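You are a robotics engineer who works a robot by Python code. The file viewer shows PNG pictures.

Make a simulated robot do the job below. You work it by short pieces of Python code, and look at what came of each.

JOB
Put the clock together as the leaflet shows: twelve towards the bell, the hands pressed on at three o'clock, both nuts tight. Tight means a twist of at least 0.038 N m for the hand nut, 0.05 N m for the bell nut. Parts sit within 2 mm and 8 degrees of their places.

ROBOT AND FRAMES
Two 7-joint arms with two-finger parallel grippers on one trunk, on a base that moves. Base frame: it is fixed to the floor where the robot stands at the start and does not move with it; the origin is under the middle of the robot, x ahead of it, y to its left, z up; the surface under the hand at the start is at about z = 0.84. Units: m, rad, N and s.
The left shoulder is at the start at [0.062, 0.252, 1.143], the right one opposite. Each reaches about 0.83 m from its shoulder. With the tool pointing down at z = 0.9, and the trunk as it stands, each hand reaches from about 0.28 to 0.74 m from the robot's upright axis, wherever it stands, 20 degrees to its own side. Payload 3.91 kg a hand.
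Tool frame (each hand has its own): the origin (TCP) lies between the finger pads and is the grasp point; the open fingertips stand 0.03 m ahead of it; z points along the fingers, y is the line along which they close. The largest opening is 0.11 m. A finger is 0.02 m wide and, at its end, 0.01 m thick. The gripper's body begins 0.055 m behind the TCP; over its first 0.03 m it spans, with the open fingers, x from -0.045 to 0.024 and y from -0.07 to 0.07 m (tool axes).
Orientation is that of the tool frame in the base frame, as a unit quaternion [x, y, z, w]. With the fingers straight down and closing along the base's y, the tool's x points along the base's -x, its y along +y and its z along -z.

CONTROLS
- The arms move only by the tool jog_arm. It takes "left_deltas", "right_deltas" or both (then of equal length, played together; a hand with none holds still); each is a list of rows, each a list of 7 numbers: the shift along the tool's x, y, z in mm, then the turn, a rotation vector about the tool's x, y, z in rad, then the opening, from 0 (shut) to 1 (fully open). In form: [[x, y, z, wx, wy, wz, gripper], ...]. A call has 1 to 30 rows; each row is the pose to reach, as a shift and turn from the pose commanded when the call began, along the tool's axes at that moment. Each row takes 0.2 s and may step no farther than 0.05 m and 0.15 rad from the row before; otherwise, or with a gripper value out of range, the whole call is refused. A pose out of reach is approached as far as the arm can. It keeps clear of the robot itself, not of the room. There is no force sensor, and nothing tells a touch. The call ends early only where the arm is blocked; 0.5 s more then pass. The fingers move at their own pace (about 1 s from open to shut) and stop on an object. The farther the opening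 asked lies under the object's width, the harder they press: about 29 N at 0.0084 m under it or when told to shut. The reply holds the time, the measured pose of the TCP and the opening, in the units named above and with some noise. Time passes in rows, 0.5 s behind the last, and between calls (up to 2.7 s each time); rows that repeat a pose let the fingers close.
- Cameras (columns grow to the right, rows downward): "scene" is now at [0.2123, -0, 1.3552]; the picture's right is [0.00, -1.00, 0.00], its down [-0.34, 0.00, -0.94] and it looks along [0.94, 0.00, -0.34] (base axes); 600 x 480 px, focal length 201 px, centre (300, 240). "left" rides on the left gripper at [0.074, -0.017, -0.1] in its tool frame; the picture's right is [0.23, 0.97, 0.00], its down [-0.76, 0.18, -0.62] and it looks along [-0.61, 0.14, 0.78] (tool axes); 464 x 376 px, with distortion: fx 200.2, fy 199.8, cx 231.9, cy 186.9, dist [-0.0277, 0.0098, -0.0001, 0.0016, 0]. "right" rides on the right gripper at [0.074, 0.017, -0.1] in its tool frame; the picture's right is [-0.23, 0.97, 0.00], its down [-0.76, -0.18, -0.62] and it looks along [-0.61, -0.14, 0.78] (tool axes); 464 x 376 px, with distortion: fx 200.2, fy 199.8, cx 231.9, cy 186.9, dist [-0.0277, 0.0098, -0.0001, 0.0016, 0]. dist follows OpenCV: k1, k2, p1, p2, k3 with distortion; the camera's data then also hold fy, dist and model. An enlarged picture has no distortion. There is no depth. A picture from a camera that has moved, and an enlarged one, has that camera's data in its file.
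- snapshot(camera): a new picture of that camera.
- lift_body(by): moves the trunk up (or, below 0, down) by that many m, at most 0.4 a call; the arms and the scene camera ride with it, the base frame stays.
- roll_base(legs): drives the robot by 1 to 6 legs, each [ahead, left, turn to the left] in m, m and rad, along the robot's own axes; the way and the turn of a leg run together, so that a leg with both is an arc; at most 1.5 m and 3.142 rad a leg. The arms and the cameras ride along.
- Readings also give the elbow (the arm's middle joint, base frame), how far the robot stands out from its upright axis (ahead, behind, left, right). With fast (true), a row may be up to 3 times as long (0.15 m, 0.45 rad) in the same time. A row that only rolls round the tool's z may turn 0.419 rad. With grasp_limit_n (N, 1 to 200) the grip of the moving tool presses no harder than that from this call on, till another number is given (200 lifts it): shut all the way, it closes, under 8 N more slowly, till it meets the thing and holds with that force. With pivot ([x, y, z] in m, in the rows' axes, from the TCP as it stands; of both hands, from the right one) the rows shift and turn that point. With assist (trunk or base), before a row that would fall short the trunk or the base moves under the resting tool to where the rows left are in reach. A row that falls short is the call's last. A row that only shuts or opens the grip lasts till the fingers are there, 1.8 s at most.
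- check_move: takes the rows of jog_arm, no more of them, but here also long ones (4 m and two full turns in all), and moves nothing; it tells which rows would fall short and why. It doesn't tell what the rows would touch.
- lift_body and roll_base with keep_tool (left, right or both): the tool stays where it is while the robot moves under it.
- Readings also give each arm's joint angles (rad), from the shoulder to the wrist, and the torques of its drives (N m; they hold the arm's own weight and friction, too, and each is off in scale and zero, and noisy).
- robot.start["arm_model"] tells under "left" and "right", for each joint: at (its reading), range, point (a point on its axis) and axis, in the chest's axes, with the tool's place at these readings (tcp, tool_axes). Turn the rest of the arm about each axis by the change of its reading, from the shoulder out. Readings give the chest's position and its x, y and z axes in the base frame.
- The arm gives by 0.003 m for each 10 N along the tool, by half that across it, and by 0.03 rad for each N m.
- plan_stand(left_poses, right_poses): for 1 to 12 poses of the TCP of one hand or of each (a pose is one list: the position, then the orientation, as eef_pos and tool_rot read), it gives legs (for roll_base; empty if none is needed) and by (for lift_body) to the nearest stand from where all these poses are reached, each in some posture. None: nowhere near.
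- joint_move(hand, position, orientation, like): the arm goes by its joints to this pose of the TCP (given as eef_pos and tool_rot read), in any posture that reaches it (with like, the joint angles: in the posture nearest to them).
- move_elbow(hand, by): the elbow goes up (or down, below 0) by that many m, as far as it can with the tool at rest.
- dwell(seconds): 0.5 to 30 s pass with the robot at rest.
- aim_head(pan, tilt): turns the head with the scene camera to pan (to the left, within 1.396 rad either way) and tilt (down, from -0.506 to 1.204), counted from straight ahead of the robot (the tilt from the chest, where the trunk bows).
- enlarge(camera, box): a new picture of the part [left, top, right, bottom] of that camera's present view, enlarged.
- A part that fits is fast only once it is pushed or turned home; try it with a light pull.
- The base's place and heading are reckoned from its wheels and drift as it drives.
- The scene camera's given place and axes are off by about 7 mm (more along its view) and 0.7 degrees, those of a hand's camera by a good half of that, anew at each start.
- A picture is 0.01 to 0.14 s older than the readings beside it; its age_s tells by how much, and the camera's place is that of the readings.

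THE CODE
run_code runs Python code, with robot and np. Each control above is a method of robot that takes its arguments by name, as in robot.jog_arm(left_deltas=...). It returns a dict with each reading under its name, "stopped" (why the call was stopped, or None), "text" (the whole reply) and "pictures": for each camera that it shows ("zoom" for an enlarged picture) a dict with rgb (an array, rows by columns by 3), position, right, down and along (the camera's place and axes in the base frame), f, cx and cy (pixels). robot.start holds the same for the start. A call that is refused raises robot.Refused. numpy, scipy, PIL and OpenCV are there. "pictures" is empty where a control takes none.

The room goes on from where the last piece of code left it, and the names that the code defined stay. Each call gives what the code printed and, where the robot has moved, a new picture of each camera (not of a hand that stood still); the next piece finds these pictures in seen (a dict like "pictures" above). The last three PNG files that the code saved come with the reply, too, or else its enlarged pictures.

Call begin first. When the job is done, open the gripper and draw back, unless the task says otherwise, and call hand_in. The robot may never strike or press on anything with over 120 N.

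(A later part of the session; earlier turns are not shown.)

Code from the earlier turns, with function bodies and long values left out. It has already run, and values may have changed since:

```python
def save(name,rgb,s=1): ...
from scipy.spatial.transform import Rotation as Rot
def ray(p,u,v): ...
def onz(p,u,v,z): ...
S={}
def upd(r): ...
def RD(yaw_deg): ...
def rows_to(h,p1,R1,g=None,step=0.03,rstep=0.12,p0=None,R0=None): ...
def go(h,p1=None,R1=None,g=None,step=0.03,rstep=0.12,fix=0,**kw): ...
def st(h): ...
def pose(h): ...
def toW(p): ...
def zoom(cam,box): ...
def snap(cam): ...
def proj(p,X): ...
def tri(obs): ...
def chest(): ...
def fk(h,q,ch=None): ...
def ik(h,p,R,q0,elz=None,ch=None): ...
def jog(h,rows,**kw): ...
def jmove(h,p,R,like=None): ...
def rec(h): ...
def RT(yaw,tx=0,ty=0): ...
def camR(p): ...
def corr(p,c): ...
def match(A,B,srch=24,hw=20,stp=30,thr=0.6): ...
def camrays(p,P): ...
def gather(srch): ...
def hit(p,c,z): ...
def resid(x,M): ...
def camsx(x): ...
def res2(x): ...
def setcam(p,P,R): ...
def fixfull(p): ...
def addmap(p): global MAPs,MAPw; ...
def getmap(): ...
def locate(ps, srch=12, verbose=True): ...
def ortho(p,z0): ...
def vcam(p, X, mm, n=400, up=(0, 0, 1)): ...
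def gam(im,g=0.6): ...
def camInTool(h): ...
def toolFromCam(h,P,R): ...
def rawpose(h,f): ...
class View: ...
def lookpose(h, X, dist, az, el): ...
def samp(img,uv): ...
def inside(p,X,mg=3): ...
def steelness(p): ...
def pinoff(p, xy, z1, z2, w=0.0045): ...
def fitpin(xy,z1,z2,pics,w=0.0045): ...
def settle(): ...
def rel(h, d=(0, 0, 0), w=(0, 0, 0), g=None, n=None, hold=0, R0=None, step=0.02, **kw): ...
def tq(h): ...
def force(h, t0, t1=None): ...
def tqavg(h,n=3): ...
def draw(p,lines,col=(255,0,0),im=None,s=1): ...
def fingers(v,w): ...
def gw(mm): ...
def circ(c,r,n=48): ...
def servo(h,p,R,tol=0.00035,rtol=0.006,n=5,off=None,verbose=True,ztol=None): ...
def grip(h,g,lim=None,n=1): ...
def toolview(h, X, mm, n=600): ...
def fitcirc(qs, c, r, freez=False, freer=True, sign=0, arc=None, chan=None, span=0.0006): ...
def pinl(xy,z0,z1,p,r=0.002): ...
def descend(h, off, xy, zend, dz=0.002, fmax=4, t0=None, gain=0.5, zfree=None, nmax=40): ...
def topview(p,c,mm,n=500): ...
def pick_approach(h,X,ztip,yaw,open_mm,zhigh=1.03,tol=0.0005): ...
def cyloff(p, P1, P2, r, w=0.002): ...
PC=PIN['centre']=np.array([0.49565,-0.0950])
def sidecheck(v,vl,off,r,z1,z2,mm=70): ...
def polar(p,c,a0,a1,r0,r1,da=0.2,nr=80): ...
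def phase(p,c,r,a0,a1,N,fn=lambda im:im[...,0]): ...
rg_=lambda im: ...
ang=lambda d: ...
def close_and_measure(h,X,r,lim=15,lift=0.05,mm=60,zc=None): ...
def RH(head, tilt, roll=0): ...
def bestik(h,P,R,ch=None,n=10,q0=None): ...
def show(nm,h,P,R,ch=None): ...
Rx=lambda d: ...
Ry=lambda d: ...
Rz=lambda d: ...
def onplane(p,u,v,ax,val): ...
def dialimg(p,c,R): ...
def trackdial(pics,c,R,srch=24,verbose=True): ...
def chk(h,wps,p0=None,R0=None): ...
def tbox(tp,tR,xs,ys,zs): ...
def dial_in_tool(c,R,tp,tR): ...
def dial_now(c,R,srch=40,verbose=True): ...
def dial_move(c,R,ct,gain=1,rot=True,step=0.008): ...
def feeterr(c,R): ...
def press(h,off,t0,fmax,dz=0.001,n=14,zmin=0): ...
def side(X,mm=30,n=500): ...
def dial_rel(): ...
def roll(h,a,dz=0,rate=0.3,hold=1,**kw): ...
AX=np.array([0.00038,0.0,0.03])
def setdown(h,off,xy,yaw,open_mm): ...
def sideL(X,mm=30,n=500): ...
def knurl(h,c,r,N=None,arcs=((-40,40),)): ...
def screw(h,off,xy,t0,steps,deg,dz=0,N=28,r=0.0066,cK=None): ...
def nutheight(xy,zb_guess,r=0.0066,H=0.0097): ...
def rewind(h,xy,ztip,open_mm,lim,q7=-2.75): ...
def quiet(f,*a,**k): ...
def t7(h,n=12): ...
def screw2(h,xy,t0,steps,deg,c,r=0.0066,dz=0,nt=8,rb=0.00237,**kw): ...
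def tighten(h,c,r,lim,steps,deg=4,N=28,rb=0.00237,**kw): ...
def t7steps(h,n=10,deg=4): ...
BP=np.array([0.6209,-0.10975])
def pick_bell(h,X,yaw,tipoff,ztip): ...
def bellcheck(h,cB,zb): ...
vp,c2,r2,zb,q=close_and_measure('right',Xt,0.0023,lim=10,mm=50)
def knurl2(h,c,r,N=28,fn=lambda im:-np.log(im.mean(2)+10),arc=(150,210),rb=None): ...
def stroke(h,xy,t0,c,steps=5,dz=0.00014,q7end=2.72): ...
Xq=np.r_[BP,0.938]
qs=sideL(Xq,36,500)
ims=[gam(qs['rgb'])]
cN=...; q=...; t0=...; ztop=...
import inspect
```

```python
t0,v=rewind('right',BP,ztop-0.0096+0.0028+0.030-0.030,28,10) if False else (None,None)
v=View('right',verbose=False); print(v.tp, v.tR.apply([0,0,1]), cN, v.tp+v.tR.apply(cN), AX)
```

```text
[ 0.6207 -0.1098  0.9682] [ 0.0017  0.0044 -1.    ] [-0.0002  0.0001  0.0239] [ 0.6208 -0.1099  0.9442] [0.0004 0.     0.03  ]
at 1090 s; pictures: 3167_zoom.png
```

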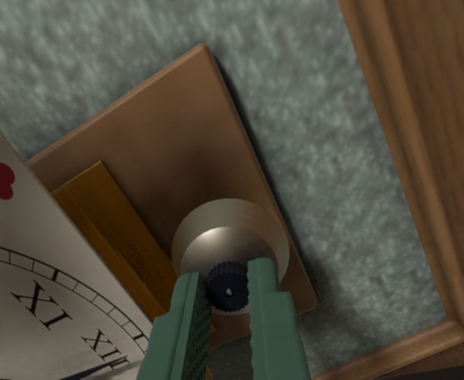

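```python
t0,v=rewind('right',BP,ztop-0.0096+0.0028,28,10)
cN=v.tR.inv().apply(np.r_[BP,ztop]-v.tp); print(cN)
q=stroke('right',BP,t0,cN,steps=10,dz=0.00005)
save('k',q['rgb'] if isinstance(q,dict) else q)
```

```text
width 0.0279
regrip err [ 0.03  0.34 -0.21] elbow 1.164
width 0.0192
[0.0004 0.0002 0.023 ]
start knurl 3.3
q7 -2.21 z 0.9348 e [-0.03  0.07] F [-0.1 -0.5  0.6] t7 0.1 knurl 3.3 (9)
q7 -1.66 z 0.9347 e [-0.03  0.06] F [0.3 0.1 0. ] t7 0.11 knurl 3.3 (12)
q7 -1.11 z 0.9348 e [-0.13  0.09] F [0.4 0.3 0.5] t7 0.09 knurl 3.3 (13)
q7 -0.57 z 0.9347 e [-0.08  0.18] F [-2.8 -0.2 -0. ] t7 0.04 knurl 3.0 (19)
q7 -0.03 z 0.9345 e [0.03 0.1 ] F [-3.1 -0.5  0.6] t7 0.12 knurl 3.1 (18)
q7 0.52 z 0.9345 e [0.07 0.13] F [-0.5  0.1  0.1] t7 0.07 knurl 3.3 (18)
q7 1.08 z 0.9344 e [ 0.66 -0.13] F [-0.3  0.4  1. ] t7 0.04 knurl 1.2 (13)
q7 1.62 z 0.9345 e [ 0.36 -0.07] F [ 0.7 -0.3  2. ] t7 0.14 knurl -5.4 (25)
q7 2.17 z 0.9342 e [0.22 0.17] F [ 0.3 -0.   0.2] t7 0.17 knurl 4.3 (38)
q7 2.72 z 0.9340 e [0.07 0.11] F [0.1 0.1 0.2] t7 0.08 knurl -0.9 (20)
Traceback (most recent call last):
  File "code122", line 4, in <module>
    save('k',q['rgb'] if isinstance(q,dict) else q)
    ~~~~^^^^^^^^^^^^^^^^^^^^^^^^^^^^^^^^^^^^^^^^^^^
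  File "code2", line 8, in save
    im.save(name)
    ~~~~~~~^^^^^^
ValueError: unknown file extension:
at 1112 s; pictures: scene, 3238_zoom.png, 3241_zoom.png, 3243_zoom.png
```

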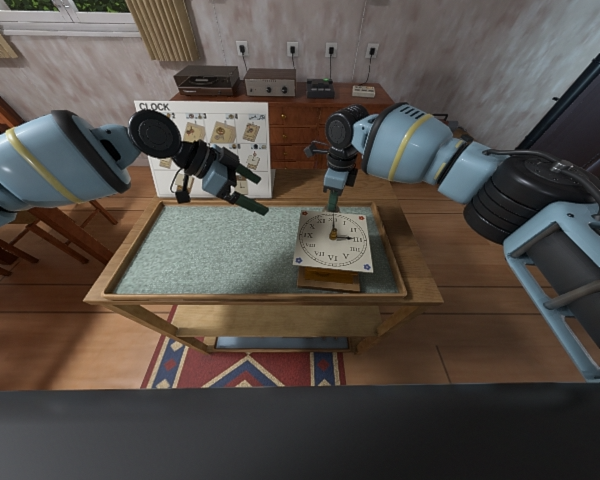

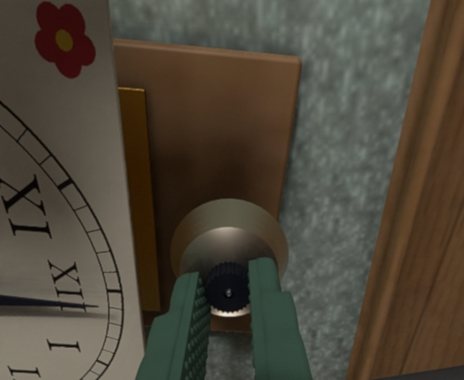

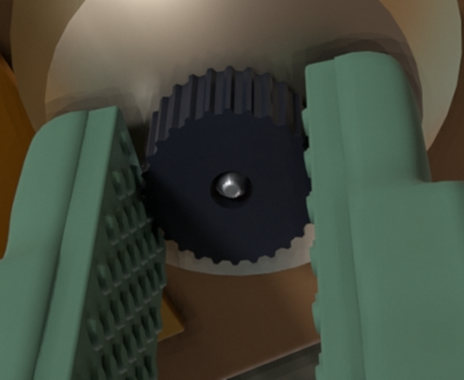

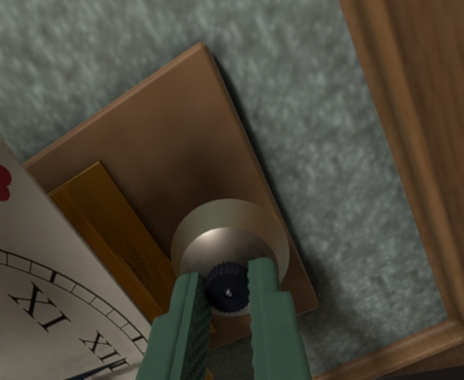

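```python
ztop=0.9439
t0,v=rewind('right',BP,ztop-0.0096+0.0028,28,10,q7=0.6)
cN=v.tR.inv().apply(np.r_[BP,ztop]-v.tp); print(cN)
c,q=tighten('right',cN,0.0095,10,5)
c,q=tighten('right',cN,0.0095,18,8)
st('right')
```

```text
width 0.0278
regrip err [-0.1   0.2  -0.02] elbow 1.16
width 0.0193
[0.0004 0.0001 0.0231]
width 0.0193
q7 0.660 nut turned 1.5 of 4 (sum 1.5) amp 21.8 c [0.36 0.09] t7 0.14
q7 0.735 nut turned -0.7 of 4 (sum 0.8) amp 28.7 c [0.36 0.09] t7 0.2
q7 0.805 nut turned -0.1 of 4 (sum 0.7) amp 26.1 c [0.36 0.09] t7 0.13
q7 0.873 nut turned 0.6 of 4 (sum 1.3) amp 20.2 c [0.36 0.09] t7 0.11
q7 0.951 nut turned -1.3 of 4 (sum -0.1) amp 6.7 c [0.36 0.09] t7 0.12
mean t7 0.140
width 0.0188
q7 1.011 nut turned 1.6 of 4 (sum 1.6) amp 4.0 c [0.36 0.09] t7 0.18
q7 1.082 nut turned 2.2 of 4 (sum 3.9) amp 2.1 c [0.36 0.09] t7 0.22
q7 1.155 nut turned 3.8 of 4 (sum 7.7) amp 1.2 c [0.36 0.09] t7 0.22
q7 1.222 nut turned 0.8 of 4 (sum 8.5) amp 20.6 c [0.36 0.09] t7 0.18
q7 1.295 nut turned -0.3 of 4 (sum 8.2) amp 27.7 c [0.36 0.09] t7 0.18
q7 1.370 nut turned -0.7 of 4 (sum 7.5) amp 24.2 c [0.36 0.09] t7 0.05
q7 1.428 nut turned 1.3 of 4 (sum 8.8) amp 29.9 c [0.36 0.09] t7 0.15
q7 1.496 nut turned 1.3 of 4 (sum 10.1) amp 30.5 c [0.36 0.09] t7 0.24
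mean t7 0.177
right p [ 0.6238 -0.1104  0.968 ] yaw -41.16 z [-0.0053  0.0049 -1.    ] w 0.0189 q [1.958, 0.248, -1.58, 1.026, 1.567, -1.552, 1.496] t 1128.2
at 1128 s; pictures: scene, right, 3304_zoom.png, 3307_zoom.png, 3310_zoom.png
```

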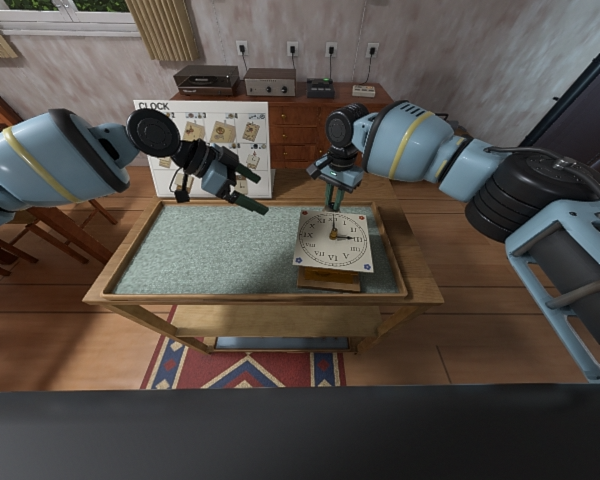

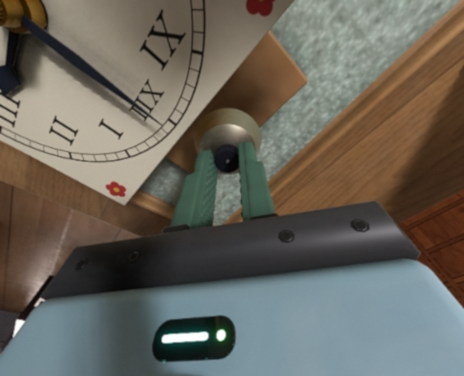

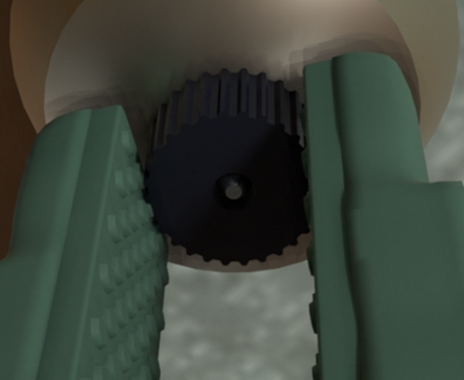

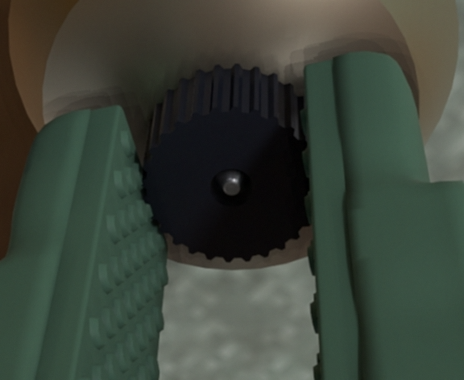

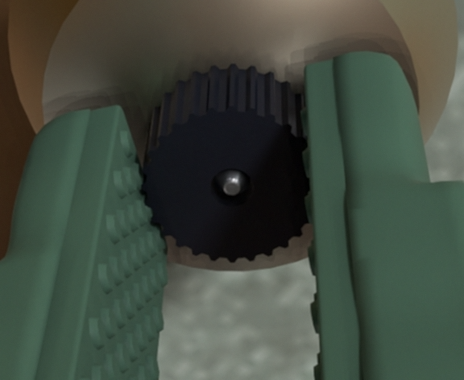

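```python
a=t7steps('right',12,3); print('gripped',a,a.mean(),a.std()/np.sqrt(len(a)))
grip('right',gw(28),n=2)
b=t7steps('right',12,3); print('open',b,b.mean(),b.std()/np.sqrt(len(b)))
print('twist',a.mean()-b.mean())
st('right')
```

```text
gripped [0.19 0.15 0.28 0.25 0.21 0.22 0.26 0.15 0.13 0.15 0.09 0.13] 0.18416666666666662 0.01656042527186984
width 0.0281
open [0.08 0.06 0.08 0.12 0.08 0.09 0.05 0.02 0.02 0.05 0.12 0.09] 0.07166666666666667 0.009116021711901078
twist 0.11249999999999995
right p [ 0.6238 -0.109   0.9673] yaw -113.16 z [-0.     -0.0028 -1.    ] w 0.0281 q [1.963, 0.246, -1.578, 1.033, 1.559, -1.553, 2.761] t 1141.2
at 1141 s; pictures: scene, right
```

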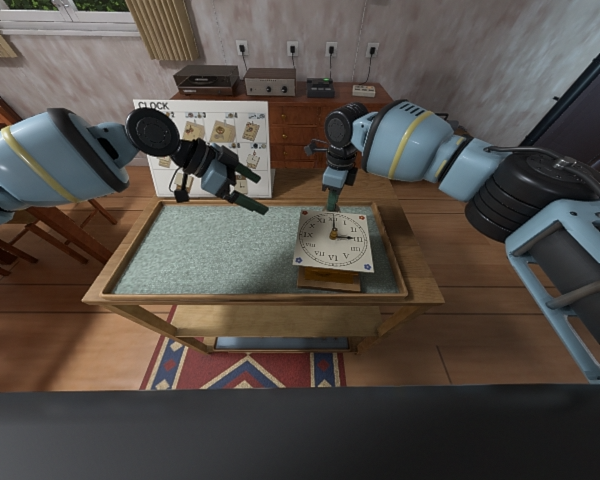

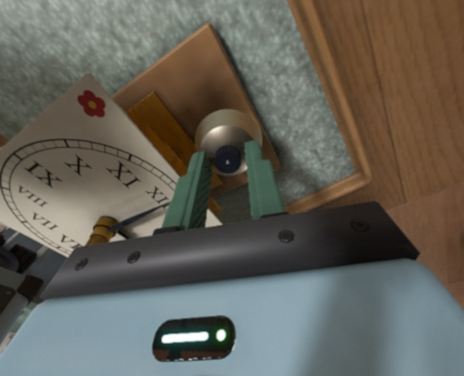

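```python
rel('right',[0,0,0.04],step=0.01)
rel('right',[0,0,0.04],step=0.02)
roll('right',-1.95,rate=0.3)
st('right')
q=sideL(np.r_[BP,0.932],40,600)
print(type(q))
save('bell_side.png',gam(q['rgb']) if isinstance(q,dict) else gam(q))
```

```text
right p [ 0.6235 -0.1093  1.049 ] yaw -1.32 z [-0.0027  0.0036 -1.    ] w 0.0281 q [2.053, 0.236, -1.485, 1.004, 1.581, -1.696, 0.794] t 1145.4
<class 'dict'>
at 1145 s; pictures: scene, right, bell_side.png
```

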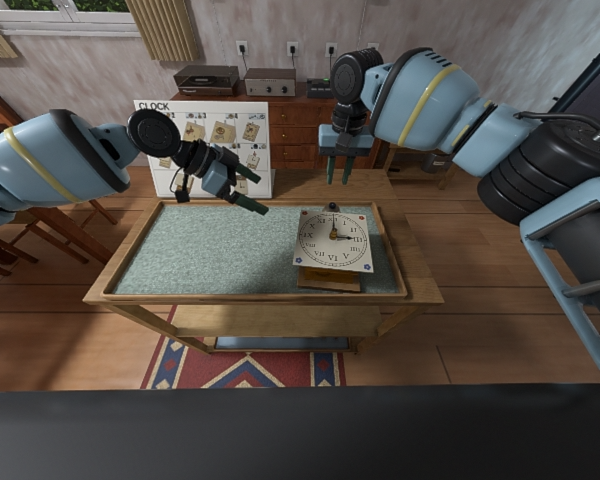

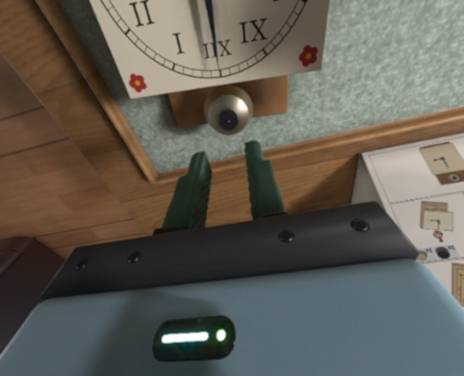

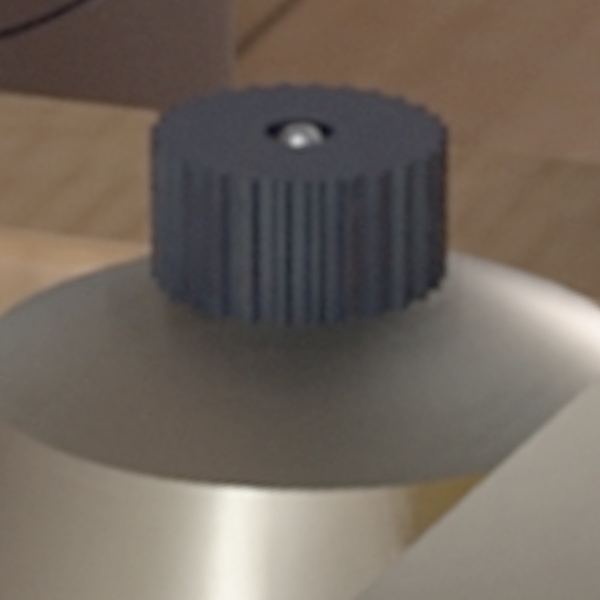

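```python
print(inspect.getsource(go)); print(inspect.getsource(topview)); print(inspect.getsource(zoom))
go('left',[0.50,0.22,1.09],RD(0),g=1)
go('right',[0.555,-0.10,1.10],RD(0),g=1)
settle()
st('right'); st('left')
q=topview(0.9468,PC,200,800)
save('top.png',gam(q['rgb']) if isinstance(q,dict) else gam(q))
```

```text
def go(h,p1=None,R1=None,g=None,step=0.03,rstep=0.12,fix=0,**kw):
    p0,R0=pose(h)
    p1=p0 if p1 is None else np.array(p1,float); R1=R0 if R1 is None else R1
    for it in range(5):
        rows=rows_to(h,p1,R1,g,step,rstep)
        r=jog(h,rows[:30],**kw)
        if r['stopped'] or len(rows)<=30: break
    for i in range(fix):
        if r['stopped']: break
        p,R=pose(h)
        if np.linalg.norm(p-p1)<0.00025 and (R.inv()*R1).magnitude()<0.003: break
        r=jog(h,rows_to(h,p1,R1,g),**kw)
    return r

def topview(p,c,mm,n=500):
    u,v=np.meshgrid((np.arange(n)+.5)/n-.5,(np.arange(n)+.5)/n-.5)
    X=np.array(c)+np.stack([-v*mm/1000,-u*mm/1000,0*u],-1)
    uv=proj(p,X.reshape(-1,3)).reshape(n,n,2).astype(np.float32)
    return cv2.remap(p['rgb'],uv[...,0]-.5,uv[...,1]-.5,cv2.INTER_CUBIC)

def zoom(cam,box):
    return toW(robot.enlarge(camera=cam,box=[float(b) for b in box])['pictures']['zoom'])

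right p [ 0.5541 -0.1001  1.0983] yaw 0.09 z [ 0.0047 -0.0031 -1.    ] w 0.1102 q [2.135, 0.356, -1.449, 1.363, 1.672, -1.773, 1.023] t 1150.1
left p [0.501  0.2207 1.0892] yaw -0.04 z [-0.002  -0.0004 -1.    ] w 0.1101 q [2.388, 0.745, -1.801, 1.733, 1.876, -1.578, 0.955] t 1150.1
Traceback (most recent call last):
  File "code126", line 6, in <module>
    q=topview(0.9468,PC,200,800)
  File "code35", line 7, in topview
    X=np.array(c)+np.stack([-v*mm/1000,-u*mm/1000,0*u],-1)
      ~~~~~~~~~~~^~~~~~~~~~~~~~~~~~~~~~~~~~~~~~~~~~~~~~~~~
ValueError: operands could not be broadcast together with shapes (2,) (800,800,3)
at 1150 s; pictures: scene, right, left
```

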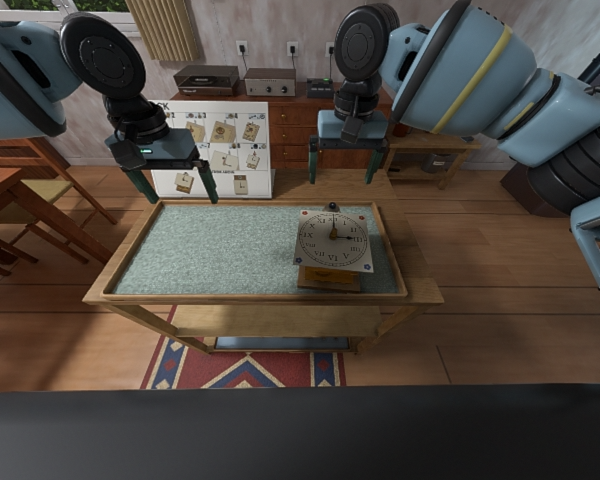

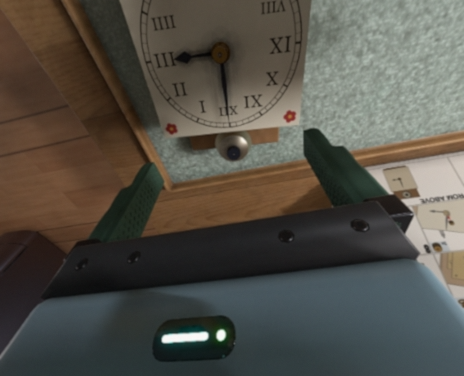

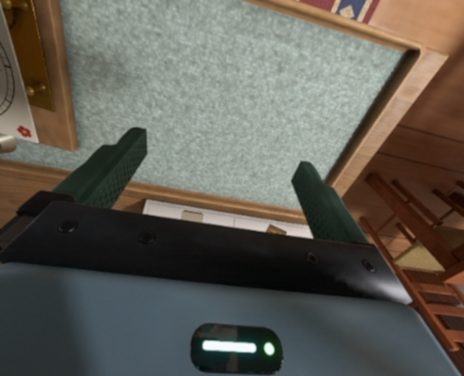

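```python
go('right',[0.545,-0.10,1.12],RD(0)*Rot.from_rotvec([0,0.25,0]),g=1)
go('left',[0.42,0.40,1.10],RD(0),g=1)
settle()
v=View('right')
X=np.r_[PC,0.9468]
p=v.at(X+[0.02,0,0],260)
save('top.png',gam(topview(p,X+[0.025,0,0],260,800)))
z=zoom('scene',[130,92,280,212]); save('leaf.png',z['rgb'])
```

```text
loc n=652 res=0.27 corr [-1.21  1.41 -0.95  0.97  0.25 -0.39]
at 1154 s; pictures: scene, right, left, top.png, leaf.png
```

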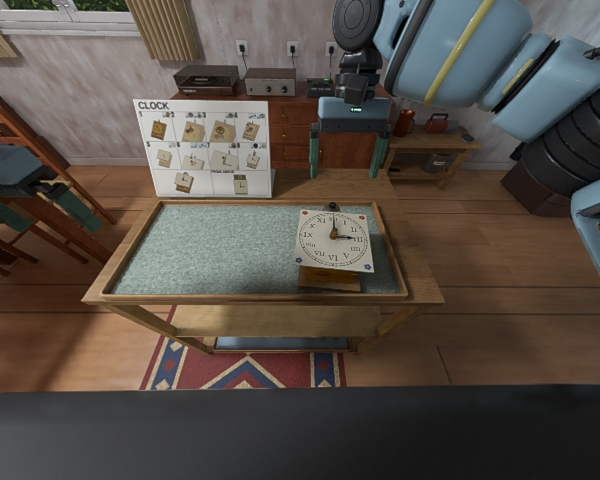

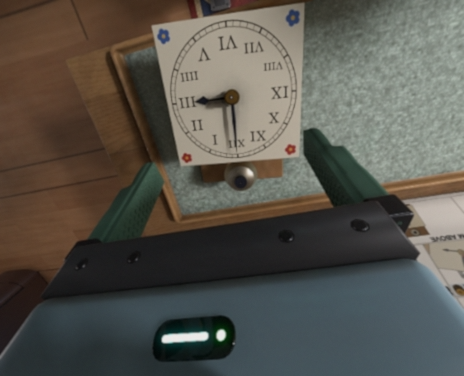

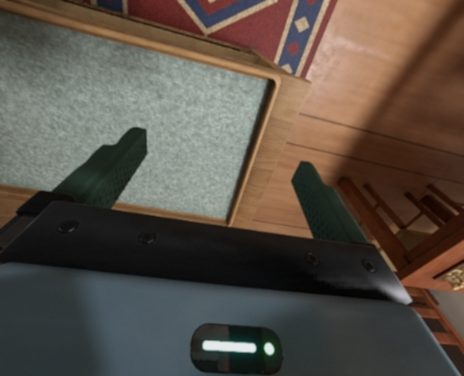

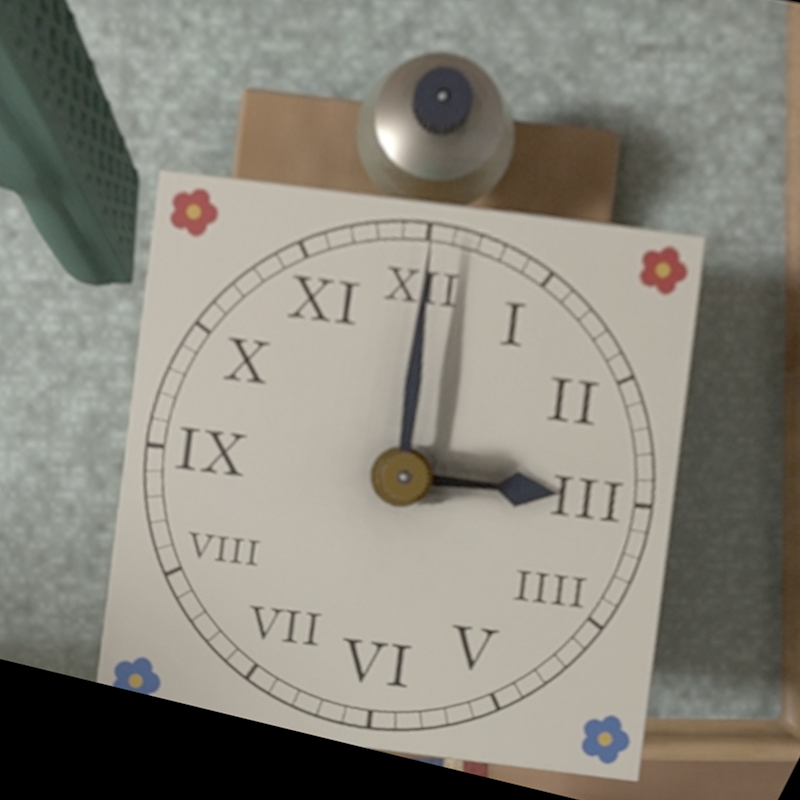

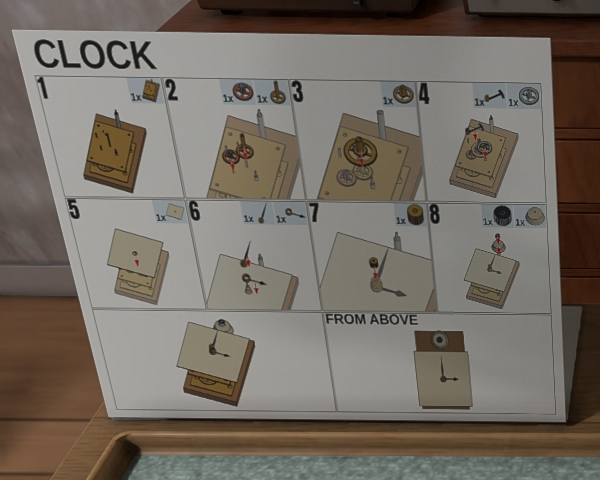

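```python
go('right',[0.43,-0.36,1.12],RD(0),g=1)
settle()
robot.dwell(seconds=2)
st('right'); st('left')
z=zoom('scene',[275,190,395,300]); save('final.png',z['rgb'])
z=zoom('scene',[70,80,460,320]); save('final_all.png',z['rgb'])
```

```text
right p [ 0.4298 -0.359   1.1192] yaw 0.09 z [-0.0051  0.0051 -1.    ] w 0.1102 q [2.232, 1.169, -1.438, 1.925, 1.805, -1.874, 0.796] t 1157.3
left p [0.4193 0.4007 1.1001] yaw -0.16 z [-0.002  -0.0004 -1.    ] w 0.1101 q [2.477, 1.283, -1.773, 1.941, 1.801, -1.777, 0.665] t 1157.3
at 1159 s; pictures: scene, right, final.png, final_all.png
```

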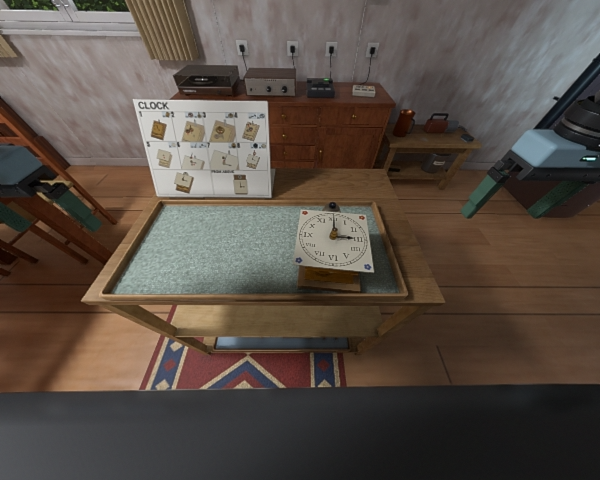

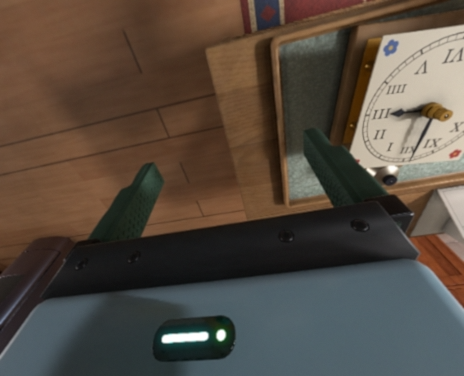

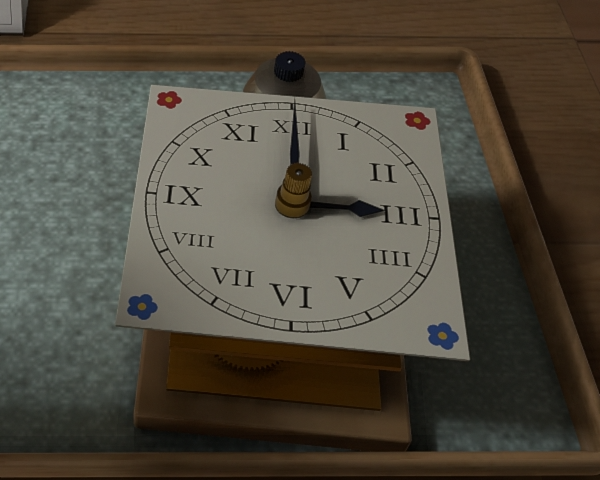

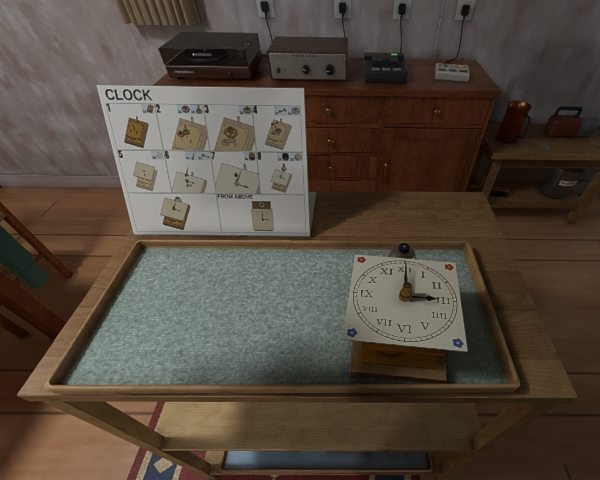

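Request:
hand_in()

```text
Handed in.
```

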